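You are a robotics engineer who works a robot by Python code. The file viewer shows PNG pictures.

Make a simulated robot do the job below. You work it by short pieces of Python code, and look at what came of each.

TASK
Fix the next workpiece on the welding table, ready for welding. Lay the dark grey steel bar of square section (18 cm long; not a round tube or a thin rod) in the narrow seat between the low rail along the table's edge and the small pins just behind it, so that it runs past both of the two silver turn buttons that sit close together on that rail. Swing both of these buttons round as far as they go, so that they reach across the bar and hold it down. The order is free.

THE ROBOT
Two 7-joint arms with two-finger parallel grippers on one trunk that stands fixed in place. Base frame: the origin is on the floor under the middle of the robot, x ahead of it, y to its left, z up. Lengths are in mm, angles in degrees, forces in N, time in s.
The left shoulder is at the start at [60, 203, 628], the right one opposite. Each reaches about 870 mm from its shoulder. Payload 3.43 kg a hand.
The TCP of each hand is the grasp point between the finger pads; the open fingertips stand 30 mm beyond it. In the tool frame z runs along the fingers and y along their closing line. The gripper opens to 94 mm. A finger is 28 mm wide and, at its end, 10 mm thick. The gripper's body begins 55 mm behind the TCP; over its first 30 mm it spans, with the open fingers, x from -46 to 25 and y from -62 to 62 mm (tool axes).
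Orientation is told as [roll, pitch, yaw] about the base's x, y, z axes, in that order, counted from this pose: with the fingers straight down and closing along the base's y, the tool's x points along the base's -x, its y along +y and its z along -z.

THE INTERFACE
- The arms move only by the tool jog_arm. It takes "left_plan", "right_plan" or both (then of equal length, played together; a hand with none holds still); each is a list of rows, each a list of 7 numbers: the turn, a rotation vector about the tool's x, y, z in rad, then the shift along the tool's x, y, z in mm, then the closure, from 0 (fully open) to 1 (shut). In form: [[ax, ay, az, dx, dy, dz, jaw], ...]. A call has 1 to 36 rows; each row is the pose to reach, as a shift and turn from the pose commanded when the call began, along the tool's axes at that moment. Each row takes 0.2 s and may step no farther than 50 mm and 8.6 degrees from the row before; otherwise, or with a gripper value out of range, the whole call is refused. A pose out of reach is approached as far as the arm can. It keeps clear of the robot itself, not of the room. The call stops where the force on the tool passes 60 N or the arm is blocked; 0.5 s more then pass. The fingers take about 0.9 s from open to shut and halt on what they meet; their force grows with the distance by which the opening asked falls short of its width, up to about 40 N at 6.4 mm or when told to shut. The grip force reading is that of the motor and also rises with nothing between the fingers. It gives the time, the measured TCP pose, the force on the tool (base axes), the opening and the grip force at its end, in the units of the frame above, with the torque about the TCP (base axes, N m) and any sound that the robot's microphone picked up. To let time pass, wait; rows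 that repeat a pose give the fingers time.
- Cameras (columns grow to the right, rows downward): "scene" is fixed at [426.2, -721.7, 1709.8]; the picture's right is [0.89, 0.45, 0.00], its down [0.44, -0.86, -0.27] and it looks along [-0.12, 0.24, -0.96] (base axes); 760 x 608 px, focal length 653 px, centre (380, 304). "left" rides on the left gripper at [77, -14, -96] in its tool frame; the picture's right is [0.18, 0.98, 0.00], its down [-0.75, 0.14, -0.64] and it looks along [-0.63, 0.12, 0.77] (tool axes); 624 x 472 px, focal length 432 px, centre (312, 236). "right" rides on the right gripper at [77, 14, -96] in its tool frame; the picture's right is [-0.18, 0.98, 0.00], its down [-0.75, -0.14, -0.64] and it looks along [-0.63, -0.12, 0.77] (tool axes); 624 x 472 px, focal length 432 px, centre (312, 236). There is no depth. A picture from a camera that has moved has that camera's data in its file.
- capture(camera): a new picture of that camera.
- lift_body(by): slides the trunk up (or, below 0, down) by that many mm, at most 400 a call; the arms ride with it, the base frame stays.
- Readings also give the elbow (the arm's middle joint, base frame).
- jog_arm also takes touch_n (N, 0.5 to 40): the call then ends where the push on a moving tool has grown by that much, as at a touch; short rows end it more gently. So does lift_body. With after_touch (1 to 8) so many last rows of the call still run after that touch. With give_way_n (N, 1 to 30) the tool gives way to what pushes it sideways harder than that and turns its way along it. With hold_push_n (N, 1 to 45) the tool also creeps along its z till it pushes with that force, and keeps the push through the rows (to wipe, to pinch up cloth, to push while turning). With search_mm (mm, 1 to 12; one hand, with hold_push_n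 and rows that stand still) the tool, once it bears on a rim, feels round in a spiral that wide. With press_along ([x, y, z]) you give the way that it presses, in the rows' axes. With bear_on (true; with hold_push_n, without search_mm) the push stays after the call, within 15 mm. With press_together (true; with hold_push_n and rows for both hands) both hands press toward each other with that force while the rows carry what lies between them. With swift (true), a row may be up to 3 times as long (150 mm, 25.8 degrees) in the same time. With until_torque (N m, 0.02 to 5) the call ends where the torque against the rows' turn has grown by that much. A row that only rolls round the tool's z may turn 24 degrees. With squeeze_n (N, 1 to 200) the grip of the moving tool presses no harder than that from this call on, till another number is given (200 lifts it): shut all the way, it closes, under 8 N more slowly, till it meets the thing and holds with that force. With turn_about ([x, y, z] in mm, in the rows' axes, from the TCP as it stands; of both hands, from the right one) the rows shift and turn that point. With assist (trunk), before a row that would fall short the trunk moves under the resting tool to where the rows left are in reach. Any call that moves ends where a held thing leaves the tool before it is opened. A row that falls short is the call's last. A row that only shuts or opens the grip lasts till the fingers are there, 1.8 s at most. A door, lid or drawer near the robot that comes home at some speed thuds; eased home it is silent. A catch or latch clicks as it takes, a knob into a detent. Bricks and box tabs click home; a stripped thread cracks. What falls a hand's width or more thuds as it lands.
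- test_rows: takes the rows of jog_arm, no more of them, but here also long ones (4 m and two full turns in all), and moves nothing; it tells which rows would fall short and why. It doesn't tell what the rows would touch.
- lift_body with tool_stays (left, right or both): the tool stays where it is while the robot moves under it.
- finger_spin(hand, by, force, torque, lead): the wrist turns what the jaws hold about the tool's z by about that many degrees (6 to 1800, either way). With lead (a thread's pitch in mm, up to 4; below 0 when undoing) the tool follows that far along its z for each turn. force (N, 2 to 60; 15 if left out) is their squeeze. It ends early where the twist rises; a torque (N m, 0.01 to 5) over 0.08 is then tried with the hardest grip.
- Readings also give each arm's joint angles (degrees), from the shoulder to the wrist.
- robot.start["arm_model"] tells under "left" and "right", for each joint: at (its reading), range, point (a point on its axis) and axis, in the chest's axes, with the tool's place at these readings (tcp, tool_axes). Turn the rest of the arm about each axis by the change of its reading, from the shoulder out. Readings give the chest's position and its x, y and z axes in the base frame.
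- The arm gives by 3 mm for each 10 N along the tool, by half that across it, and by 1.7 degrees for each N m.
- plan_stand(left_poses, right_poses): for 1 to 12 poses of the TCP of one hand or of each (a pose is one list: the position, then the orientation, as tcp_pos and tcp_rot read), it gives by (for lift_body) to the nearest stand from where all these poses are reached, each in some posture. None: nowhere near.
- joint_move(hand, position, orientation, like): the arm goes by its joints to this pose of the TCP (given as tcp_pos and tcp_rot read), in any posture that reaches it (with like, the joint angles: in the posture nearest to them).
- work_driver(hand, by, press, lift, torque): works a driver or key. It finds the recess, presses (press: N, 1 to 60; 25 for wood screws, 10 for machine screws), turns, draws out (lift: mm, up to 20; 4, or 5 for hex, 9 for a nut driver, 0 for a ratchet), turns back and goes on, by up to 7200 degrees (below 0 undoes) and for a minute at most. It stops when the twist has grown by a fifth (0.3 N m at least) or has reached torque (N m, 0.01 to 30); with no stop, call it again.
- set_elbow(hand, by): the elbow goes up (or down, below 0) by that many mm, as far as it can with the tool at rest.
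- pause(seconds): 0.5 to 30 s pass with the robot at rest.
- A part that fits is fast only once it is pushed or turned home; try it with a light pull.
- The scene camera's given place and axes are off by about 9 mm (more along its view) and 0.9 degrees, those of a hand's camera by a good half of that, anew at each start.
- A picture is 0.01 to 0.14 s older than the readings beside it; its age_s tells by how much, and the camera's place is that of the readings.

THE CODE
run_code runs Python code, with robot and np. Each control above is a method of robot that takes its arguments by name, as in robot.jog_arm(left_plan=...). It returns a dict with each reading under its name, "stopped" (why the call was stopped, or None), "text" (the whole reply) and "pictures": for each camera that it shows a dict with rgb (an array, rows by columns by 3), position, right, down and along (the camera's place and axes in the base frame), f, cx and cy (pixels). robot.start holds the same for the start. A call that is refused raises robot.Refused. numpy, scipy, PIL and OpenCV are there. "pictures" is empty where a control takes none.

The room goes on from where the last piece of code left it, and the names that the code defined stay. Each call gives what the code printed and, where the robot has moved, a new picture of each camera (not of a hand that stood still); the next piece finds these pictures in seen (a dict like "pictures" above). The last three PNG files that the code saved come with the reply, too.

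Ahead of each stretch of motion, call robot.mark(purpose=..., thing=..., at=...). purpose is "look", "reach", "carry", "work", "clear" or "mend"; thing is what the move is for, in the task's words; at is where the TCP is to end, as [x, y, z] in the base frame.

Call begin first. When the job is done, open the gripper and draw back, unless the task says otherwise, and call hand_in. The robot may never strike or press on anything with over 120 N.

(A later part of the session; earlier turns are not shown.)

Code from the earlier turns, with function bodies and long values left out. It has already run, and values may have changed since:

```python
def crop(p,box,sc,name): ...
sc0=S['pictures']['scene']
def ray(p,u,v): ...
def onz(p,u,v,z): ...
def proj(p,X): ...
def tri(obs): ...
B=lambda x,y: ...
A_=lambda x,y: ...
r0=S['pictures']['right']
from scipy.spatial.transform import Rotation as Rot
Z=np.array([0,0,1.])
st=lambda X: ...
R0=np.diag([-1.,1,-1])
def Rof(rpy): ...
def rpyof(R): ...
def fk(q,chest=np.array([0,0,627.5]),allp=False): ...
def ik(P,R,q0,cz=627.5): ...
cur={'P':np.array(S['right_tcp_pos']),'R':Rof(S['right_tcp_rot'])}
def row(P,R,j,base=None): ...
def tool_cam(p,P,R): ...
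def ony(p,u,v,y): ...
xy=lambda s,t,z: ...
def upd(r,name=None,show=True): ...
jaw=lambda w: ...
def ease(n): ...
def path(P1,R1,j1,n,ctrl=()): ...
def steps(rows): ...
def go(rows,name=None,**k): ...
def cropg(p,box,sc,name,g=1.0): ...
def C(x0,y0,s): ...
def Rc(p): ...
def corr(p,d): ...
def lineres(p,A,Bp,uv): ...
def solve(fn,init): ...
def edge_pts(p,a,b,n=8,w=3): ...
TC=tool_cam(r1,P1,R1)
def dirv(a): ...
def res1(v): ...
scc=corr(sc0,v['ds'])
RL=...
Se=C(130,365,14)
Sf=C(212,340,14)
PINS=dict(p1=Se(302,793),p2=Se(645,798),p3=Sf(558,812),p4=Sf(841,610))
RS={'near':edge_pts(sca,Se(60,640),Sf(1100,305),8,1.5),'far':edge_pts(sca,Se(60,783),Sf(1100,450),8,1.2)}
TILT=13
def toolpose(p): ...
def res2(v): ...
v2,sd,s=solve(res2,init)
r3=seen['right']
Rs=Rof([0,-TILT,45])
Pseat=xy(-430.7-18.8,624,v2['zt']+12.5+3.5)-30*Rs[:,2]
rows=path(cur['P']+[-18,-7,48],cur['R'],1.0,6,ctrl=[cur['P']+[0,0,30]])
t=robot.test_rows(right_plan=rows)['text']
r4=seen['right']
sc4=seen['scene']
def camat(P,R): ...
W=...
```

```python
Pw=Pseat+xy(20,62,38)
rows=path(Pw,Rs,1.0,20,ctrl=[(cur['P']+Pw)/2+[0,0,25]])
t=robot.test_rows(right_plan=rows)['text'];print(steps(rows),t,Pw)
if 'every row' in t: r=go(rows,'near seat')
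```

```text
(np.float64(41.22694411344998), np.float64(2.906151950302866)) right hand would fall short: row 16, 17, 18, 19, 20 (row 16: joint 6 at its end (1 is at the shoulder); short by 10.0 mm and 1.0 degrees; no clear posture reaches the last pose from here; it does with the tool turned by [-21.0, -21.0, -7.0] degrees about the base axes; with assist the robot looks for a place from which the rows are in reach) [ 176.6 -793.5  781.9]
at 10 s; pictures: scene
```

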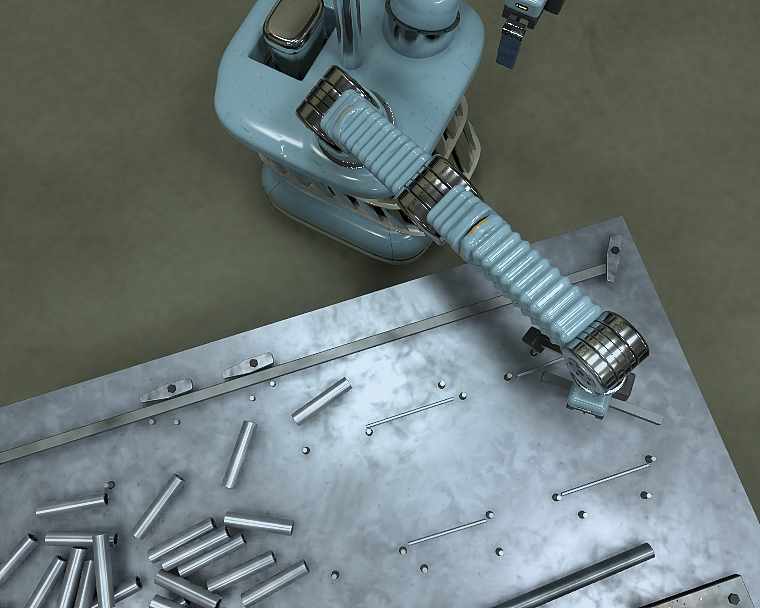

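```python
qc=np.array(r['right_joint angles'])
for d,tl in (((0,0,0),13),((0,0,15),13),((0,0,35),13),((10,25,30),13),((60,55,32),13),((70,60,35),13),((50,20,35),13),((40,0,35),13)):
    Pq=Pseat+xy(*d);Rq=Rof([0,-tl,45])
    rows=path(Pq,Rq,1.0,20,ctrl=[(cur['P']+Pq)/2+[0,0,25]])
    c=camat(Pq,Rq)
    print(d,robot.test_rows(right_plan=rows)['text'][:200],ik(Pq,Rq,np.array([85,25,0,45,5,98,-130.]),692),{k:proj(c,X).round().tolist() for k,X in W.items()})
```

```text
(0, 0, 0) every row is in reach (array([  87.1,   28.1,    1. ,   39.8,    8.1,  100.7, -130.6]), np.float64(0.000713012285807569)) {'p1': [253.0, -88.0], 'p2': [248.0, 68.0], 'p3': [317.0, 279.0], 'p4': [349.0, 309.0], 'b1': [427.0, 111.0], 'b2': [418.0, 320.0]}
(0, 0, 15) every row is in reach (array([  87.1,   29.2,    1.1,   35. ,    8.1,  104.4, -130. ]), np.float64(0.0016289679900921737)) {'p1': [256.0, -110.0], 'p2': [250.0, 40.0], 'p3': [316.0, 255.0], 'p4': [346.0, 286.0], 'b1': [417.0, 79.0], 'b2': [413.0, 294.0]}
(0, 0, 35) every row is in reach (array([  87.1,   32.1,    1.5,   25.6,    8. ,  110.8, -128.9]), np.float64(0.00532201309949855)) {'p1': [259.0, -134.0], 'p2': [253.0, 9.0], 'p3': [315.0, 225.0], 'p4': [344.0, 258.0], 'b1': [405.0, 42.0], 'b2': [407.0, 262.0]}
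(10, 25, 30) every row is in reach (array([  85.3,   38.5,    9.4,   14.2,    1.1,  115. , -124.6]), np.float64(4.118603814343867)) {'p1': [349.0, -207.0], 'p2': [323.0, -33.0], 'p3': [359.0, 215.0], 'p4': [385.0, 250.0], 'b1': [497.0, 2.0], 'b2': [457.0, 254.0]}
(60, 55, 32) every row is in reach (array([  76.9,   37.3,    1.2,   16.6,    6. ,  113.4, -119.6]), np.float64(0.024920704916684112)) {'p1': [524.0, -771.0], 'p2': [427.0, -327.0], 'p3': [418.0, 128.0], 'p4': [441.0, 181.0], 'b1': [703.0, -307.0], 'b2': [539.0, 175.0]}
(70, 60, 35) every row is in reach (array([  75.5,   37. ,    1.1,   16.8,    5.8,  113.4, -118.4]), np.float64(0.02358644897572982)) {'p1': [576.0, -971.0], 'p2': [452.0, -420.0], 'p3': [429.0, 102.0], 'p4': [452.0, 160.0], 'b1': [756.0, -408.0], 'b2': [555.0, 151.0]}
(50, 20, 35) every row is in reach (array([  80.9,   24.6,    1.6,   40.3,    6.5,  102.8, -124. ]), np.float64(0.0006790589065516718)) {'p1': [292.0, -532.0], 'p2': [275.0, -217.0], 'p3': [339.0, 153.0], 'p4': [370.0, 200.0], 'b1': [496.0, -190.0], 'b2': [451.0, 197.0]}
(40, 0, 35) every row is in reach (array([  83.4,   21.5,    1.3,   45.9,    7.2,  100.7, -126.8]), np.float64(0.00011592312350479533)) {'p1': [202.0, -394.0], 'p2': [210.0, -144.0], 'p3': [300.0, 175.0], 'p4': [335.0, 217.0], 'b1': [405.0, -113.0], 'b2': [406.0, 217.0]}
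at 10 s; pictures: scene
```

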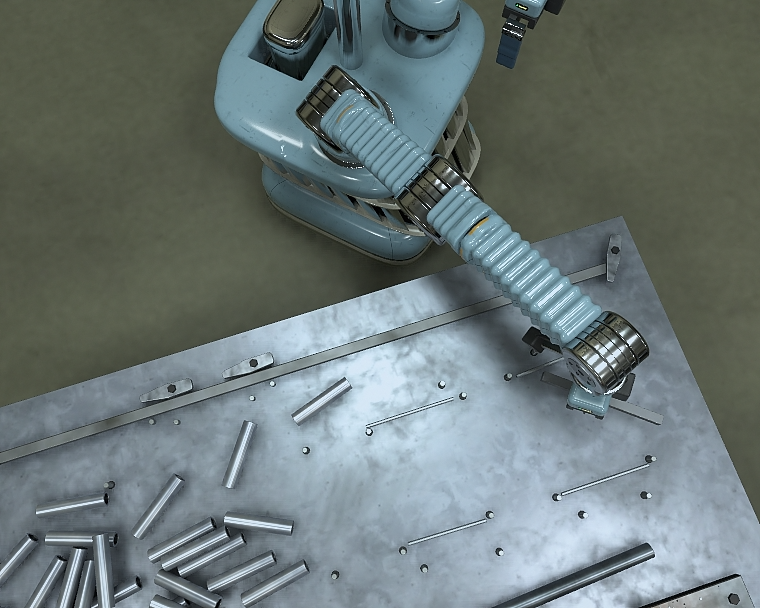

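```python
Pw=Pseat+xy(80,36,35)
rows=path(Pw,Rs,1.0,18,ctrl=[(cur['P']+Pw)/2+[0,0,20]])
t=robot.test_rows(right_plan=rows)['text'];print(steps(rows),t,Pw)
if 'every row' in t: r=go(rows,'near seat')
```

```text
(np.float64(41.37235674553624), np.float64(3.226524500843203)) every row is in reach [ 200.6 -732.7  778.9]
stopped: None
time_s: 13.9
right_tcp_pos: [198.8, -731.3, 777.0]
right_tcp_rot: [0.1, -13.3, 44.8]
right_contact_force: [0.6, -0.4, -3.2]
right_wrist_torque: [-0.07, 0.05, -0.03]
right_grip_width: 13.4
right_gripper_force: 40.1
right_joint angles: [71.7, 21.8, -8.4, 46.1, 10.5, 100.0, -122.7]
right_elbow: [103.3, -452.6, 927.0]
right joints allow a turn about the tool's z of: [310.0, -50.0]
trunk travel left (down, up): [-248.0, 2.0]
chest position: [1.0, -1.8, 692.6]
chest axes: [[1.0, 0.0, -0.0013], [0.0, 1.0, 0.0023], [0.0013, -0.0023, 1.0]]
at 14 s; pictures: scene, right
```

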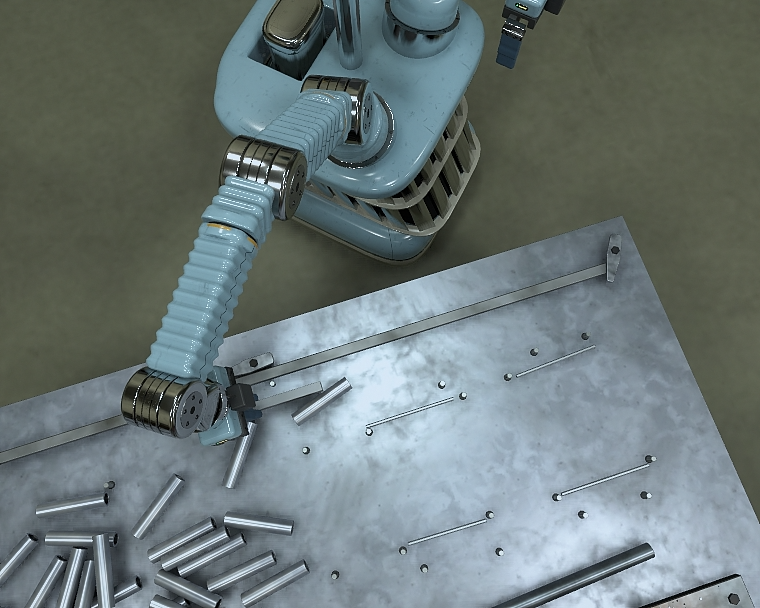

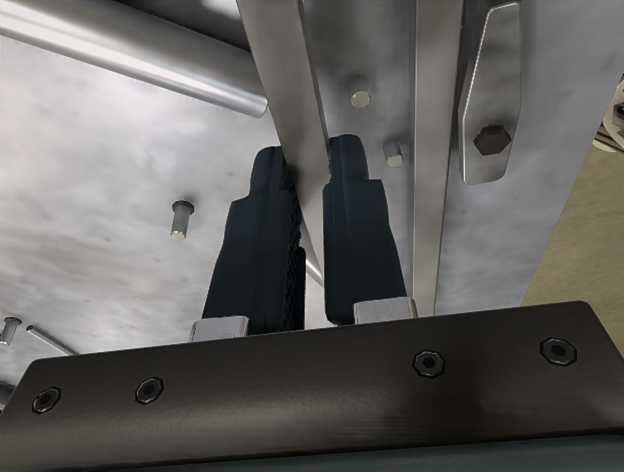

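```python
r5=seen['right'];sc5=seen['scene'];P5=cur['P'].copy();R5=cur['R'].copy()
with np.printoptions(precision=3): print(tool_cam(r5,P5,R5),toolpose(r5)[0],rpyof(toolpose(r5)[1]))
c=corr(r5,v2['dh']);print({k:proj(c,X).round().tolist() for k,X in W.items()})
cropg(r5,(335,0,545,200),6,'a.png',0.7)
cropg(r5,(0,180,210,360),5,'b.png',1)
cropg(sc5,(225,345,365,440),9,'c.png',1)
```

```text
{'position': array([ 75.926,  15.247, -95.811]), 'right': array([-0.185,  0.983,  0.002]), 'down': array([-0.754, -0.141, -0.642]), 'along': array([-0.63 , -0.12 ,  0.767]), 'f': 431.8, 'cx': 312.0, 'cy': 236.0} [ 198.749 -730.77   774.824] [  0.042 -13.242  44.717]
{'p1': [347.0, -1166.0], 'p2': [302.0, -480.0], 'p3': [363.0, 98.0], 'p4': [396.0, 159.0], 'b1': [622.0, -476.0], 'b2': [494.0, 148.0]}
at 14 s; pictures: a.png, b.png, c.png
```

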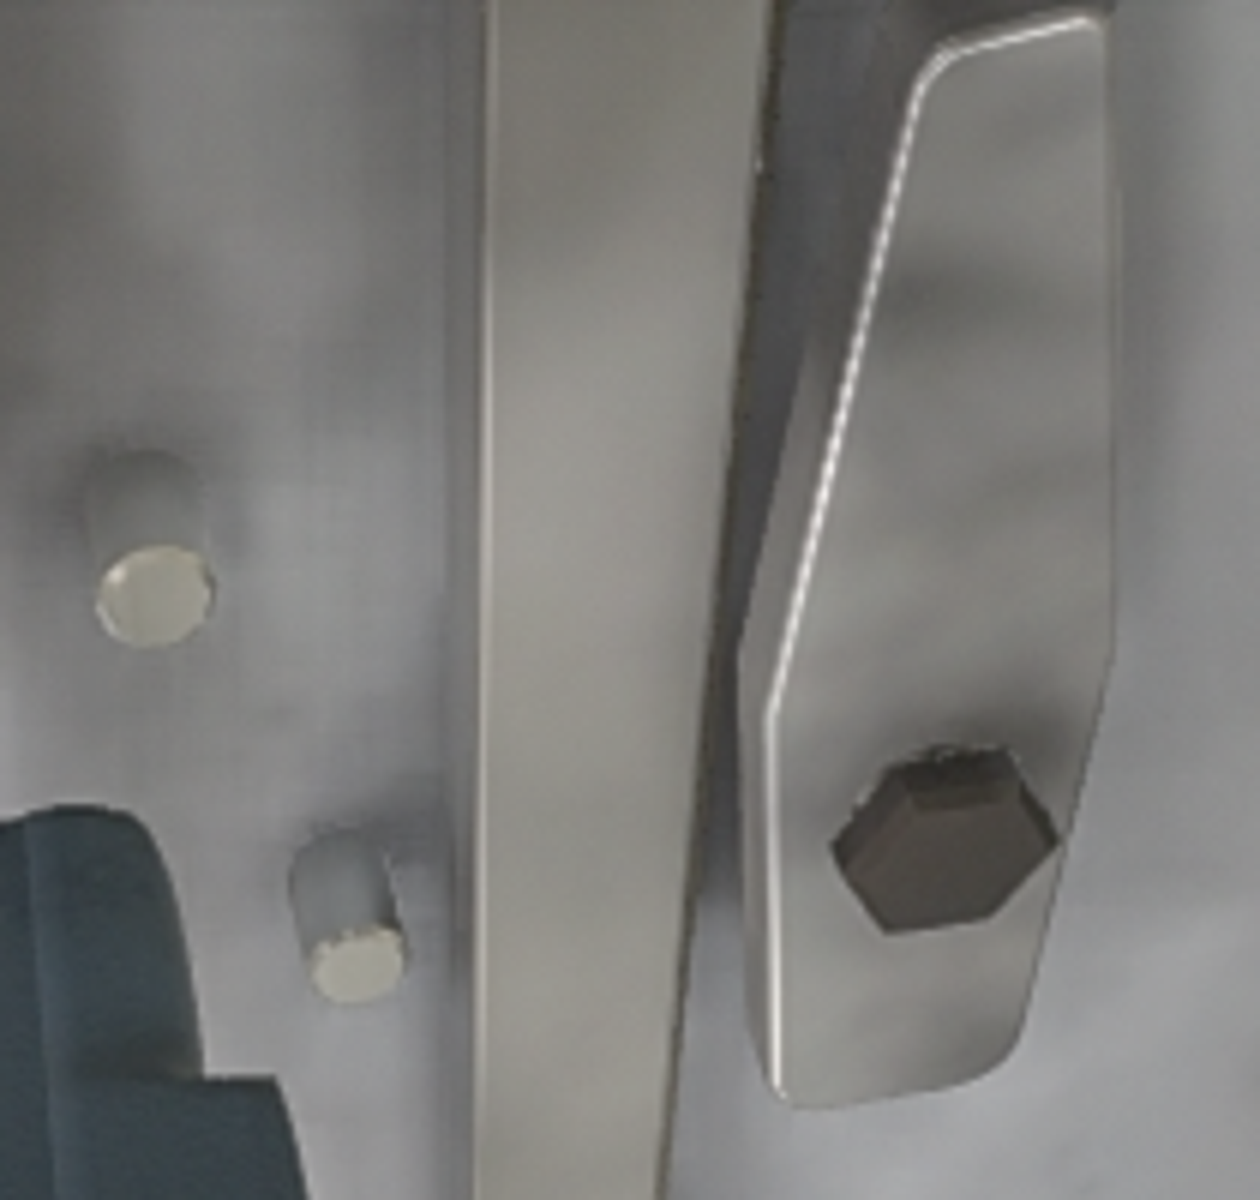

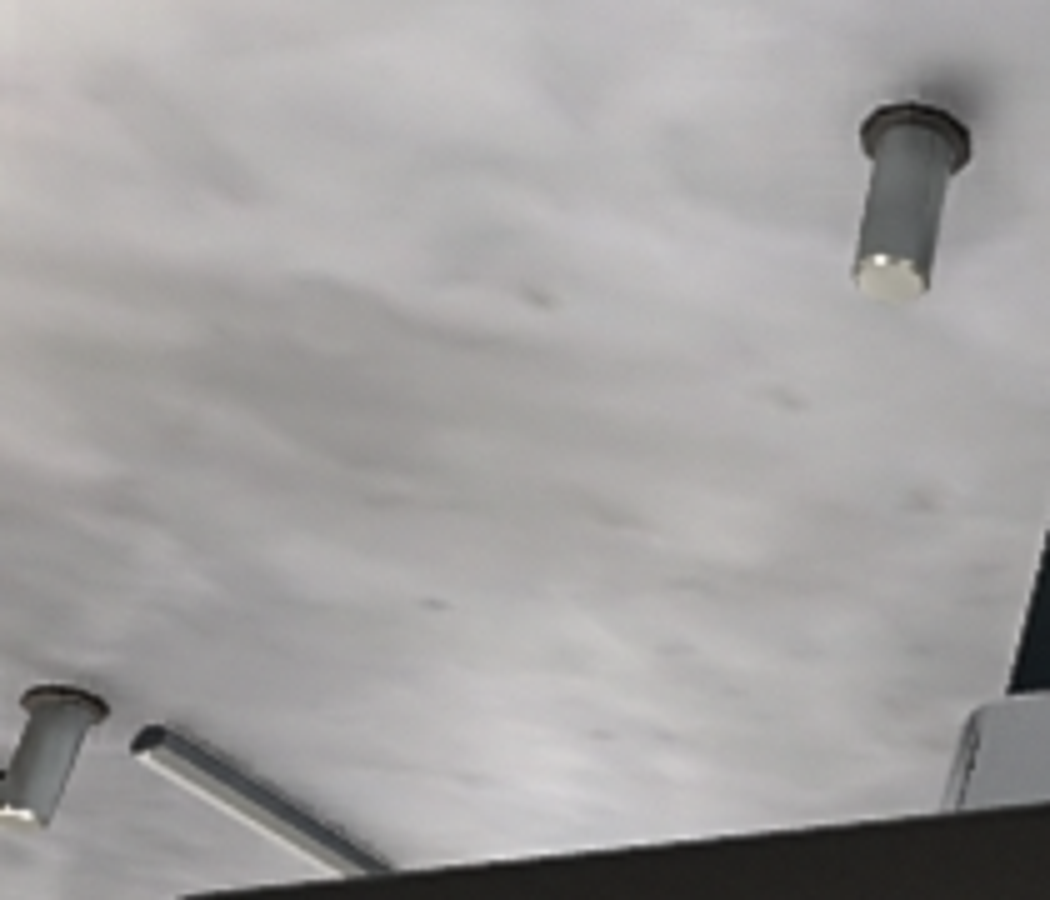

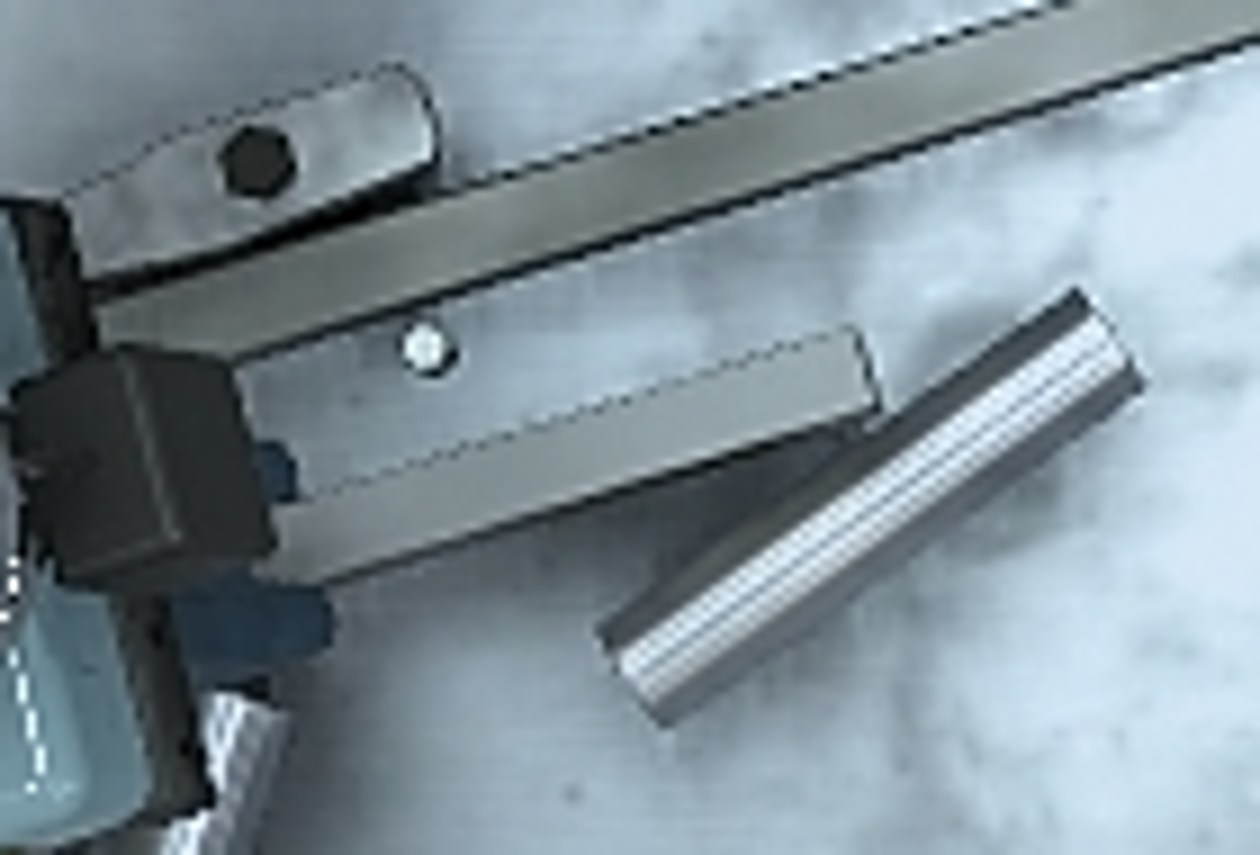

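```python
cropg(sc0,(290,410,390,465),12,'a.png')
cropg(sc4,(530,360,675,435),9,'b.png')
a=np.concatenate([p['rgb'][0:300,230:345] for p in (r3,r4,r5)],1)
crop((255*(a/255.)**.7).astype(np.uint8),(0,0,345,300),4,'c.png')
```

```text
at 14 s; pictures: a.png, b.png, c.png
```

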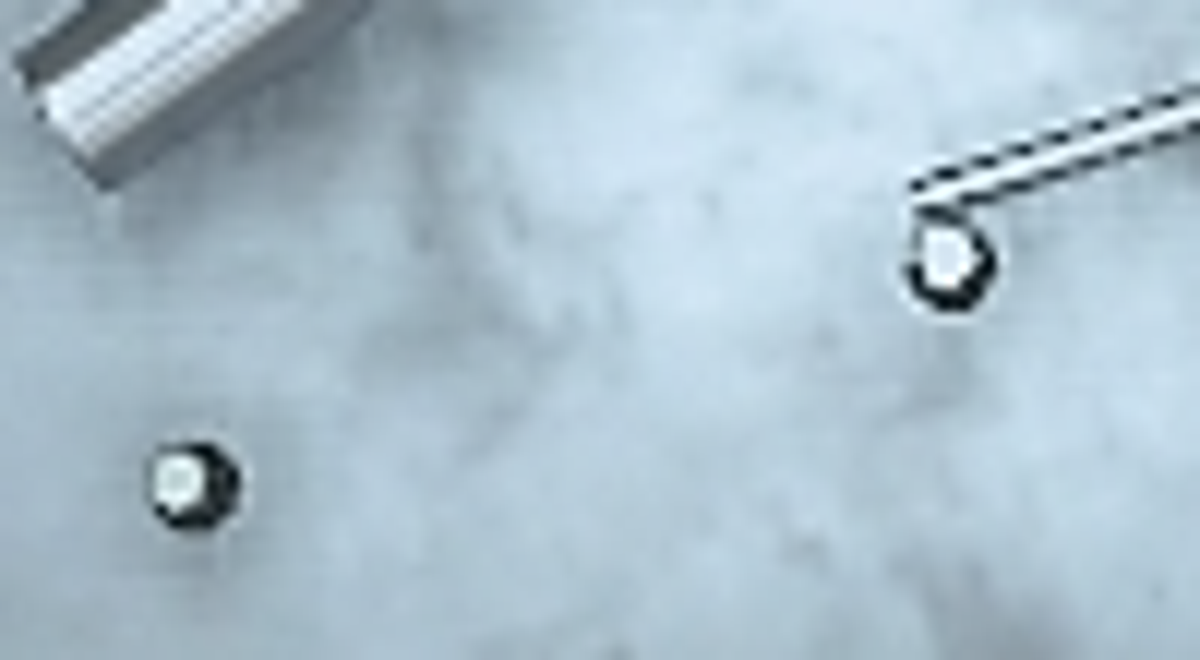

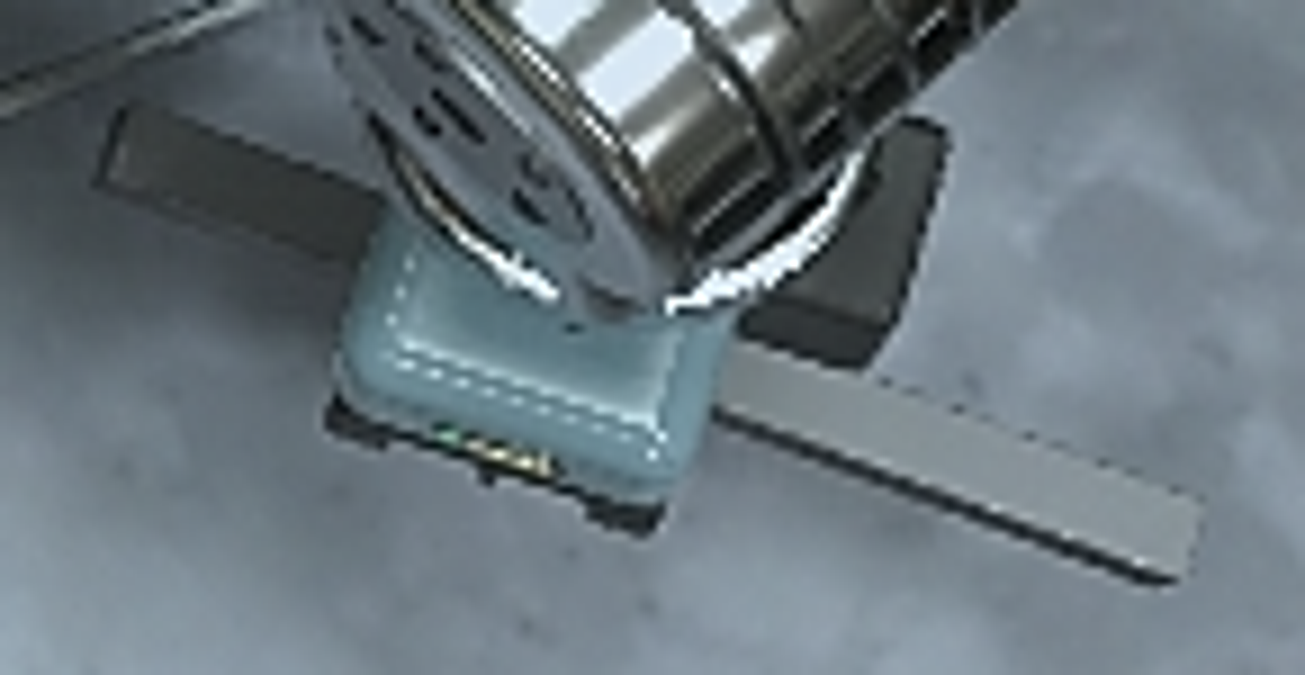

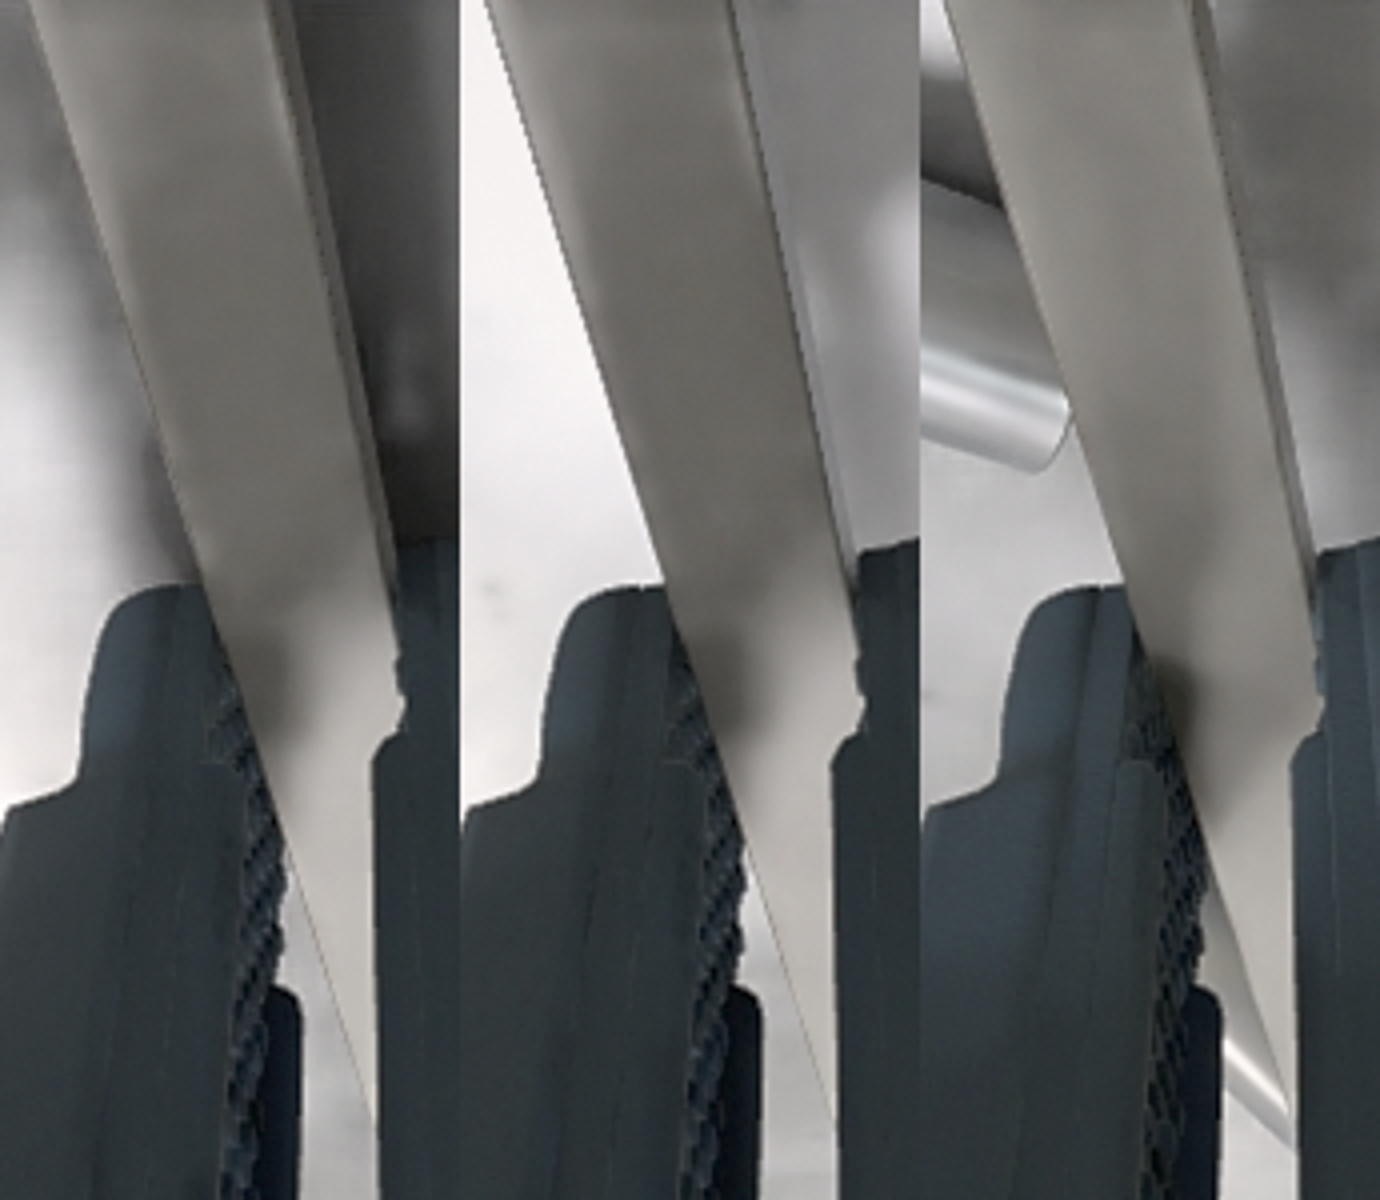

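```python
from scipy.ndimage import map_coordinates
def darkline(p,rowv,c0,w=2.5):
    g=p['rgb'].astype(float).mean(2); o=np.arange(-w,w+.01,.1)
    pr=np.mean([map_coordinates(g,[np.full_like(o,rowv+k-.5),c0+0.305*k+o-.5],order=3) for k in range(-6,7)],0)
    return c0+o[pr.argmin()]
for p in (r3,r4,r5): print([round(darkline(p,rv,238+0.305*rv-.5),2) for rv in (8,40,80,230,250,262)])
R5a=C(335,0,6);R5b=C(0,180,5);S5=C(225,345,9);Sg=C(290,410,12);S4=C(530,360,9)
TC['position']=np.array([76.6,14.3,-96.4])
PT5={'g0':('0',R5b(916,139),Sg(194,485)),'g1':('hp',R5b(891,280),Sg(179,481)),'h0':('0',R5b(64,706),Sg(950,268)),'h1':('hp',R5b(20,818),Sg(948,257)),
     'p3':('hs',R5a(156,595),PINS['p3']),'p4':('hs',R5a(358,965),PINS['p4']),'b2':('hb',R5a(960,868),Sf(583,320))}
RE5={'in':np.array([R5a(487,20),R5a(482,400),R5a(478,800),R5a(474,1180)]),'out':np.array([R5a(777,20),R5a(742,400),R5a(705,800),R5a(670,1180)])}
FE5=edge_pts(r5,(523,300),(590,150),4,4)
LE4=np.vstack([edge_pts(r4,(239,10),(274,125),5,3)]); RE4=np.array([C(230-115,0,4)(*a) for a in ((728,10),(790,290),(850,570))])
def barpose(v,P,R):
    Rb=R@R0.T@Rot.from_euler('yz',[v['ip'],v['iy']],degrees=True).as_matrix()
    return P+v['fz']*R[:,2]+Rb@v['io'],Rb     # centre of top face
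def res3(v):
    o=res2(v); c5=corr(r5,v['dh']+v['e5']); cs=corr(sc0,v['ds']); c0=corr(r0,v['dh']+v['e0'])
    o+= [v['e5']/[.8,.8,.8,.1,.1,.1],v['e4']/[.6,.6,.6,.1,.1,.1]]
    for k,(h,a,b) in PT5.items():
        X=np.r_[v[k],v['zt']+(0.7 if h=='0' else v[h])]; o+=[(proj(c5,X)-a)/.5,(proj(cs,X)-b)/.25]
    o+=[(proj(c5,np.r_[v['p3'],v['zt']])-R5a(143,500))/1.,(proj(c5,np.r_[v['p4'],v['zt']])-R5a(338,868))/1.]
    for k in ('p1','p2'): o.append((proj(cs,np.r_[v[k],v['zt']+v['hs']])-PINS[k])/.25)
    o.append((proj(cs,np.r_[v['bt1'],v['zt']+v['hb']])-Se(582,329))/.25)
    d=dirv(v['ang']);n=np.array([d[1],-d[0],0])
    def L(c,t,h,pts,s): A=n*t+Z*(v['zt']+h); o.append(np.array([lineres(c,A,A+100*d,uv) for uv in pts])/s)
    L(c5,v['ri'],v['rh'],RE5['in'],.6);L(c5,v['ro'],v['rh'],RE5['out'],.8);L(c5,v['front'],0,FE5,.8)
    L(c0,v['ro'],0,RL['bot'],.8);L(c0,v['ro'],v['rh'],RL['near'],.8);L(c0,v['ri'],v['rh'],RL['far'],.8)
    L(cs,v['ro'],v['rh'],RS['near'],.7);L(cs,v['ri'],v['rh'],RS['far'],.5)
    h=v['bw']/2
    c,Rb=barpose(v,*toolpose(corr(r5,v['e5'])))
    for uv,a,b in ((S5(851,325),1,1),(S5(877,404),1,-1)): o.append((proj(cs,c+Rb@[90*a,h*b,0])-uv)/.4)
    for uv,b in ((S5(310,505),1),(S5(340,578),-1)): o.append(lineres(cs,c+Rb@[0,h*b,0],c+Rb@[50,h*b,0],uv)/.4)
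    for pts,b in ((LE4,-1),(RE4,1)): o.append(np.array([lineres(c5,c+Rb@[0,h*b,0],c+Rb@[50,h*b,0],uv) for uv in pts])/.5)
    c,Rb=barpose(v,*toolpose(corr(r4,v['e4'])))
    for uv,a,b in ((S4(1207,505),1,1),(S4(1180,580),1,-1),(S4(130,103),-1,1),(S4(105,180),-1,-1)): o.append((proj(cs,c+Rb@[90*a,h*b,0])-uv)/.5)
    o+=[(v['io']-[18.9,0,5.3])/[.8,.3,.7],v['iy']/.15,(v['ip']-14.3)/.7]
    return o
init=dict(v2,e5=np.zeros(6),e4=np.zeros(6),hs=10.,hb=28.,ri=616.,ro=600.,rh=12.,ip=14.,iy=0.,io=np.array([19,0,5.3]),p1=W['p1'][:2],p2=W['p2'][:2],bt1=W['b1'][:2])
for k,(h,a,b) in PT5.items(): init[k]=onz(scc,*b,705)[:2]
v3,sd,s=solve(res3,init)
with np.printoptions(precision=2):
    for k in ('ds','dh','e4','e5','zt','bw','fz','front','ang','hs','hb','hp','ri','ro','rh','ip','iy','io'): print(k,np.round(v3[k],2),np.round(sd[k],2))
    print(s.fun[-130:].round(1),(s.fun**2).sum())
    d=dirv(v3['ang']);n=np.array([d[1],-d[0],0]);T=np.array([d,n,Z])
    for k in ('p1','p2','p3','p4','bt1','b2'): print(k,T[:2,:2]@v3[k])
    c,Rb=barpose(v3,*toolpose(corr(r5,v3['e5'])));print(T@c,T@Rb[:,0]*90)
```

```text
[np.float64(237.44), np.float64(247.9), np.float64(261.1), np.float64(307.35), np.float64(313.55), np.float64(317.21)]
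[np.float64(239.34), np.float64(249.2), np.float64(261.8), np.float64(307.75), np.float64(313.65), np.float64(317.31)]
[np.float64(238.74), np.float64(247.2), np.float64(259.4), np.float64(306.25), np.float64(312.65), np.float64(317.01)]
ds [-26.71 -82.72 -26.71  -4.87   0.96   1.77] [3.45 3.34 2.19 0.18 0.18 0.09]
dh [-10.79   7.11  24.4    4.6    5.15  -1.03] [0.29 0.79 0.9  0.13 0.11 0.09]
e4 [ 3.08 10.54  6.29 -0.95 -0.05  0.27] [0.47 0.53 0.55 0.1  0.09 0.1 ]
e5 [ 10.51 -18.82  31.84   3.62   5.21  -3.9 ] [0.65 0.58 0.62 0.09 0.08 0.08]
zt 674.1 1.15
bw 13.74 0.08
fz 38.65 0.93
front 527.24 0.59
ang 43.53 0.09
hs 15.67 0.4
hb 22.07 0.58
hp 12.83 0.32
ri 611.13 0.52
ro 597.1 0.53
rh 10.16 0.43
ip 11.06 0.52
iy 0.25 0.11
io [ 6.96 -5.7   6.01] [0.57 0.12 0.58]
[  1.1  -0.5  -1.6  -3.9   0.1   0.8  -0.9  -2.    0.4  -5.   -7.1  13.1
 -23.5  39.8  36.2  52.1 -39.    5.1  17.6  10.5  -9.5  -0.5   2.7 -43.3
  -0.6  -9.9 -90.4 -41.2  -5.6  -2.1 -90.4  57.8  14.8 -17.6 102.   59.1
  12.6 -16.8 106.9   1.1  -5.2  21.8 -10.4  -0.8   5.7  -9.4  -6.7   5.9
  -1.8  12.9  11.1  -5.7  -9.9  -6.7  -5.9   0.   -0.    0.   -0.    0.
  -0.   30.7   9.6 -13.  -34.3  23.2   8.   -7.9 -23.1 -17.3  -9.2  -1.1
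   7.    1.5  -0.2  -1.9  -3.5  -5.    4.7   3.2   1.3  -0.4  -2.4   5.1
   3.7   2.2   1.   -5.5  -5.4  -5.   -4.2  -3.7  -3.6  -3.   -3.6  -6.3
  -5.6  -4.9  -4.2  -3.6  -2.9  -2.2  -1.6   6.  -21.9   8.  -24.6  -4.6
  -4.3  10.    4.1  -1.7  -7.6 -13.4  17.1   1.3 -13.6 -10.1  -7.4  -8.7
  -6.5  -2.8   4.8  -2.3   4.8 -14.9 -19.    1.    1.6  -4.6] 73771.95443692754
p1 [-527.94  616.32]
p2 [-490.91  629.28]
p3 [-355.45  629.83]
p4 [-330.19  615.3 ]
bt1 [-482.11  576.32]
b2 [-341.6   584.29]
[-332.54  648.23  705.  ] [ 89.09 -12.65  -1.65]
at 14 s; pictures: none, as the robot has not moved
```

```python
c=corr(r5,v2['dh']);print(proj(corr(sc0,v2['ds']),onz(c,*R5b(64,706),699)))
cropg(sc0,(385,530,445,580),16,'a.png')
```

```text
[402.9 551.3]
at 14 s; pictures: a.png
```

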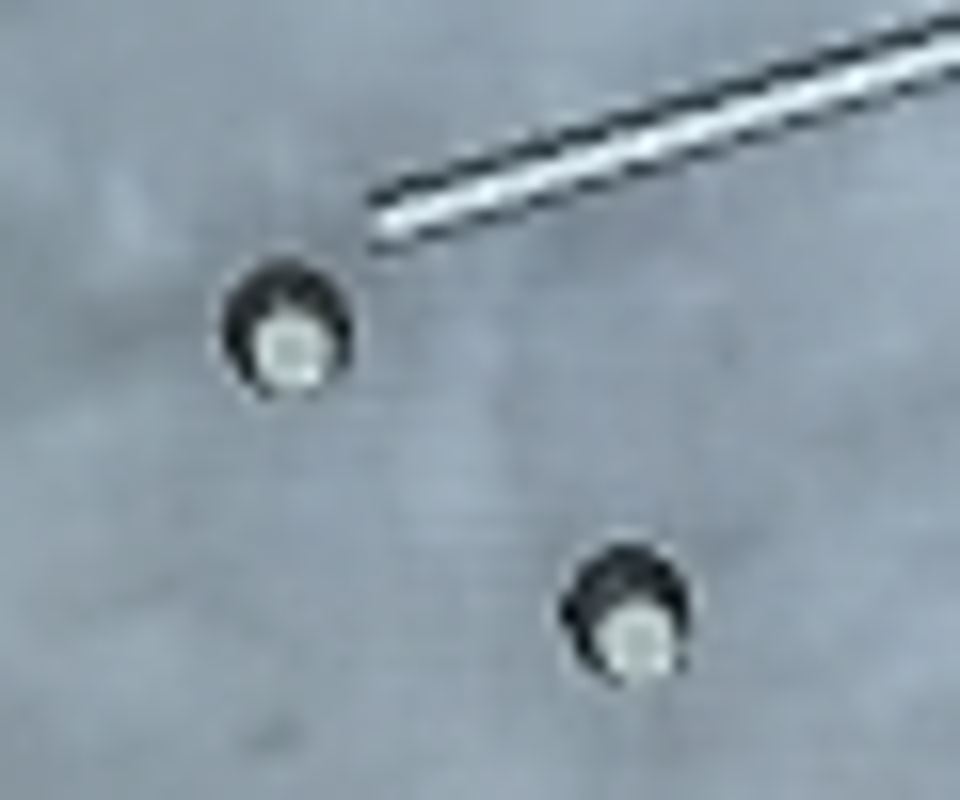

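```python
Sh=C(385,530,16)
PT5['h0']=('0',R5b(64,706),Sh(288,329));PT5['h1']=('hp',R5b(20,818),Sh(293,350))
for k,(h,a,b) in PT5.items(): init[k]=onz(scc,*b,705)[:2]
v3,sd,s=solve(res3,init)
with np.printoptions(precision=2):
    for k in ('ds','dh','e4','e5','zt','bw','fz','front','ang','hs','hb','hp','ri','ro','rh','ip','iy','io'): print(k,np.round(v3[k],2),np.round(sd[k],2))
    print(s.fun[-130:].round(1),(s.fun**2).sum())
    d=dirv(v3['ang']);n=np.array([d[1],-d[0],0]);T=np.array([d,n,Z])
    for k in ('p1','p2','p3','p4','bt1','b2'): print(k,T[:2,:2]@v3[k])
    c,Rb=barpose(v3,*toolpose(corr(r5,v3['e5'])));print(T@c,T@Rb[:,0]*90)
```

```text
ds [ 0.45 -1.36 -9.63 -0.71 -0.55 -0.05] [3.16 3.16 2.01 0.18 0.18 0.08]
dh [-0.32 -1.15 -4.31 -0.36 -0.12 -0.34] [0.3  0.79 0.97 0.12 0.1  0.08]
e4 [-0.28  0.13  0.07 -0.02 -0.02 -0.  ] [0.46 0.53 0.54 0.1  0.09 0.1 ]
e5 [ 0.48  0.15  0.02 -0.03  0.   -0.  ] [0.66 0.57 0.62 0.09 0.08 0.08]
zt 699.86 1.15
bw 13.63 0.08
fz 30.1 0.94
front 529.13 0.62
ang 44.94 0.09
hs 11.06 0.41
hb 27.91 0.55
hp 19.26 0.31
ri 615.84 0.57
ro 600.17 0.57
rh 12.54 0.47
ip 13.73 0.43
iy 0.12 0.11
io [18.76  0.01  5.28] [0.59 0.14 0.56]
[-0.3 -0.4  0.  -0.8  0.1  1.7  0.8  0.8 -1.  -0.6  0.1  0.6  0.2  0.
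 -0.3  0.  -0.  -0.5  0.2  0.1 -0.2 -0.2 -0.   0.5  0.3 -0.3  0.8  0.2
 -0.1  0.   0.3  0.1 -0.3  0.1  0.1 -0.5  0.7 -0.1 -0.4  0.6  0.5 -0.2
  0.9  0.3 -0.5  1.   0.3 -0.3  0.  -0.3 -0.7 -0.4 -0.5 -0.1 -0.4 -0.
  0.  -0.   0.  -0.   0.  -0.   0.3  0.2  0.2  0.6  0.  -0.6 -1.1 -0.
  0.   0.1  0.3 -0.1 -0.1 -0.  -0.   0.2 -0.1  0.1  0.1  0.1 -0.  -0.3
 -0.2 -0.1  0.2  0.6  0.3  0.2  0.6  0.7  0.3  0.4 -0.6 -0.4 -0.3 -0.2
 -0.2 -0.3 -0.2 -0.1 -0.1  0.6  0.4 -0.2  0.2  2.1  1.  -0.4 -0.1  0.3
  0.4  0.8  1.4 -1.  -2.4 -1.1 -0.8  0.1  0.4  0.6 -0.2  0.6 -0.  -0.2
  0.  -0.   0.8 -0.8] 71.25549660004158
p1 [-524.01  624.17]
p2 [-488.34  636.17]
p3 [-368.62  636.53]
p4 [-332.53  624.47]
bt1 [-478.74  587.79]
b2 [-349.41  587.61]
[-349.16  656.98  752.53] [90.    0.14 -0.71]
at 14 s; pictures: none, as the robot has not moved
```

```python
def move_bar(c,Rb,ct,Rbt,Pt,Rt):
    dR=Rbt@Rb.T
    Pn=ct+dR@(Pt-c); return cur['P']+(Pn-Pt), dR@cur['R']
Pt,Rt=toolpose(corr(r5,v3['e5']))
Rbt=Rot.from_euler('z',v3['ang'],degrees=True).as_matrix()
Pn,Rn=move_bar(c,Rb,T.T@[-428.3,624.2,731.5],Rbt,Pt,Rt)
rows=path(Pn,Rn,1.0,8,ctrl=[Pn+[0,0,20]])
t=robot.test_rows(right_plan=rows)['text'];print(steps(rows),t,Pn,rpyof(Rn))
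if 'every row' in t: r=go(rows,'over seat')
r6=r['pictures']['right'];sc6=r['pictures']['scene']
cropg(r6,(200,0,500,200),4,'a.png',0.7)
cropg(sc6,(190,345,300,420),11,'b.png',1)
```

```text
(np.float64(21.070111849748653), np.float64(0.0847429832425503)) every row is in reach [ 119.5 -764.2  755.8] [  0.1 -13.8  44.9]
stopped: None
time_s: 16.3
right_tcp_pos: [119.8, -764.2, 755.8]
right_tcp_rot: [0.0, -13.8, 44.9]
right_contact_force: [0.1, -0.2, -2.8]
right_wrist_torque: [-0.09, 0.06, 0.01]
right_grip_width: 13.4
right_gripper_force: 40.2
right_joint angles: [83.2, 28.6, -9.0, 36.3, 14.6, 104.5, -132.3]
right_elbow: [78.3, -481.2, 892.8]
right joints allow a turn about the tool's z of: [310.0, -40.0]
trunk travel left (down, up): [-248.0, 2.0]
chest position: [0.8, -1.9, 692.6]
chest axes: [[1.0, 0.0, -0.0011], [0.0, 1.0, 0.0025], [0.0011, -0.0025, 1.0]]
Traceback (most recent call last):
  File "code28", line 11, in <module>
    r6=r['pictures']['right'];sc6=r['pictures']['scene']
       ~~~~~~~~~~~~~^^^^^^^^^
KeyError: 'right'
at 16 s; pictures: scene, right
```

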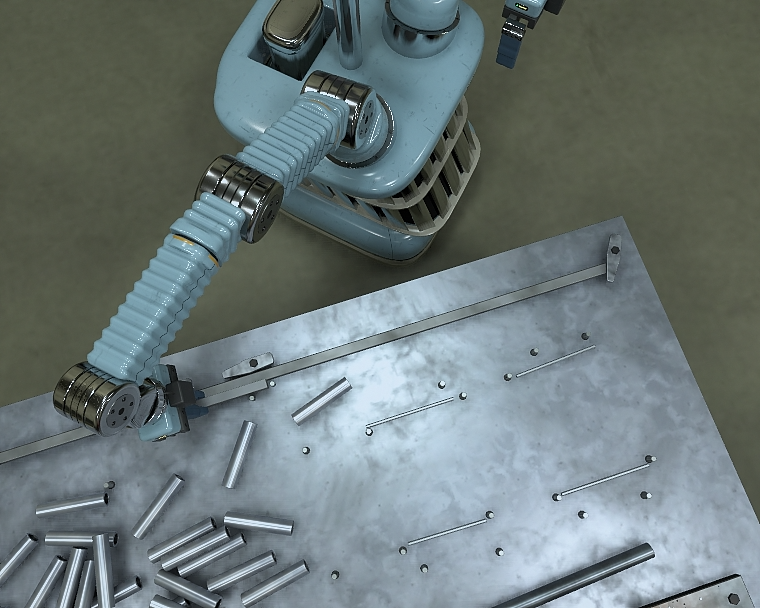

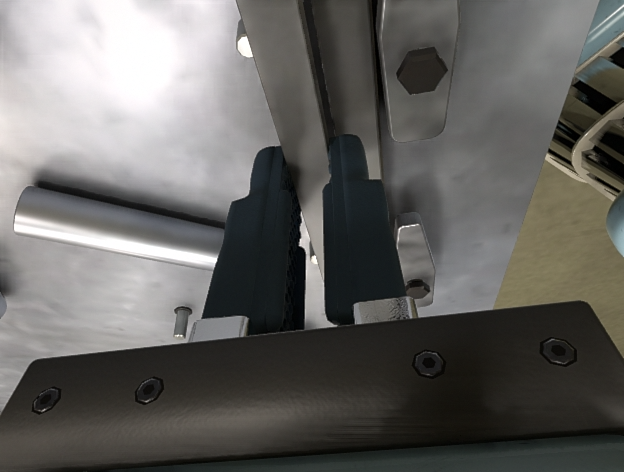

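```python
r6=seen['right'];sc6=seen['scene']
cropg(r6,(220,0,470,160),6,'a.png',0.7)
cropg(r6,(160,200,450,345),5,'b.png',0.7)
cropg(sc6,(190,345,300,420),11,'c.png',1)
print(tool_cam(r6,cur['P'],cur['R'])['position'])
```

```text
[ 76.2  15.5 -97.2]
at 16 s; pictures: a.png, b.png, c.png
```

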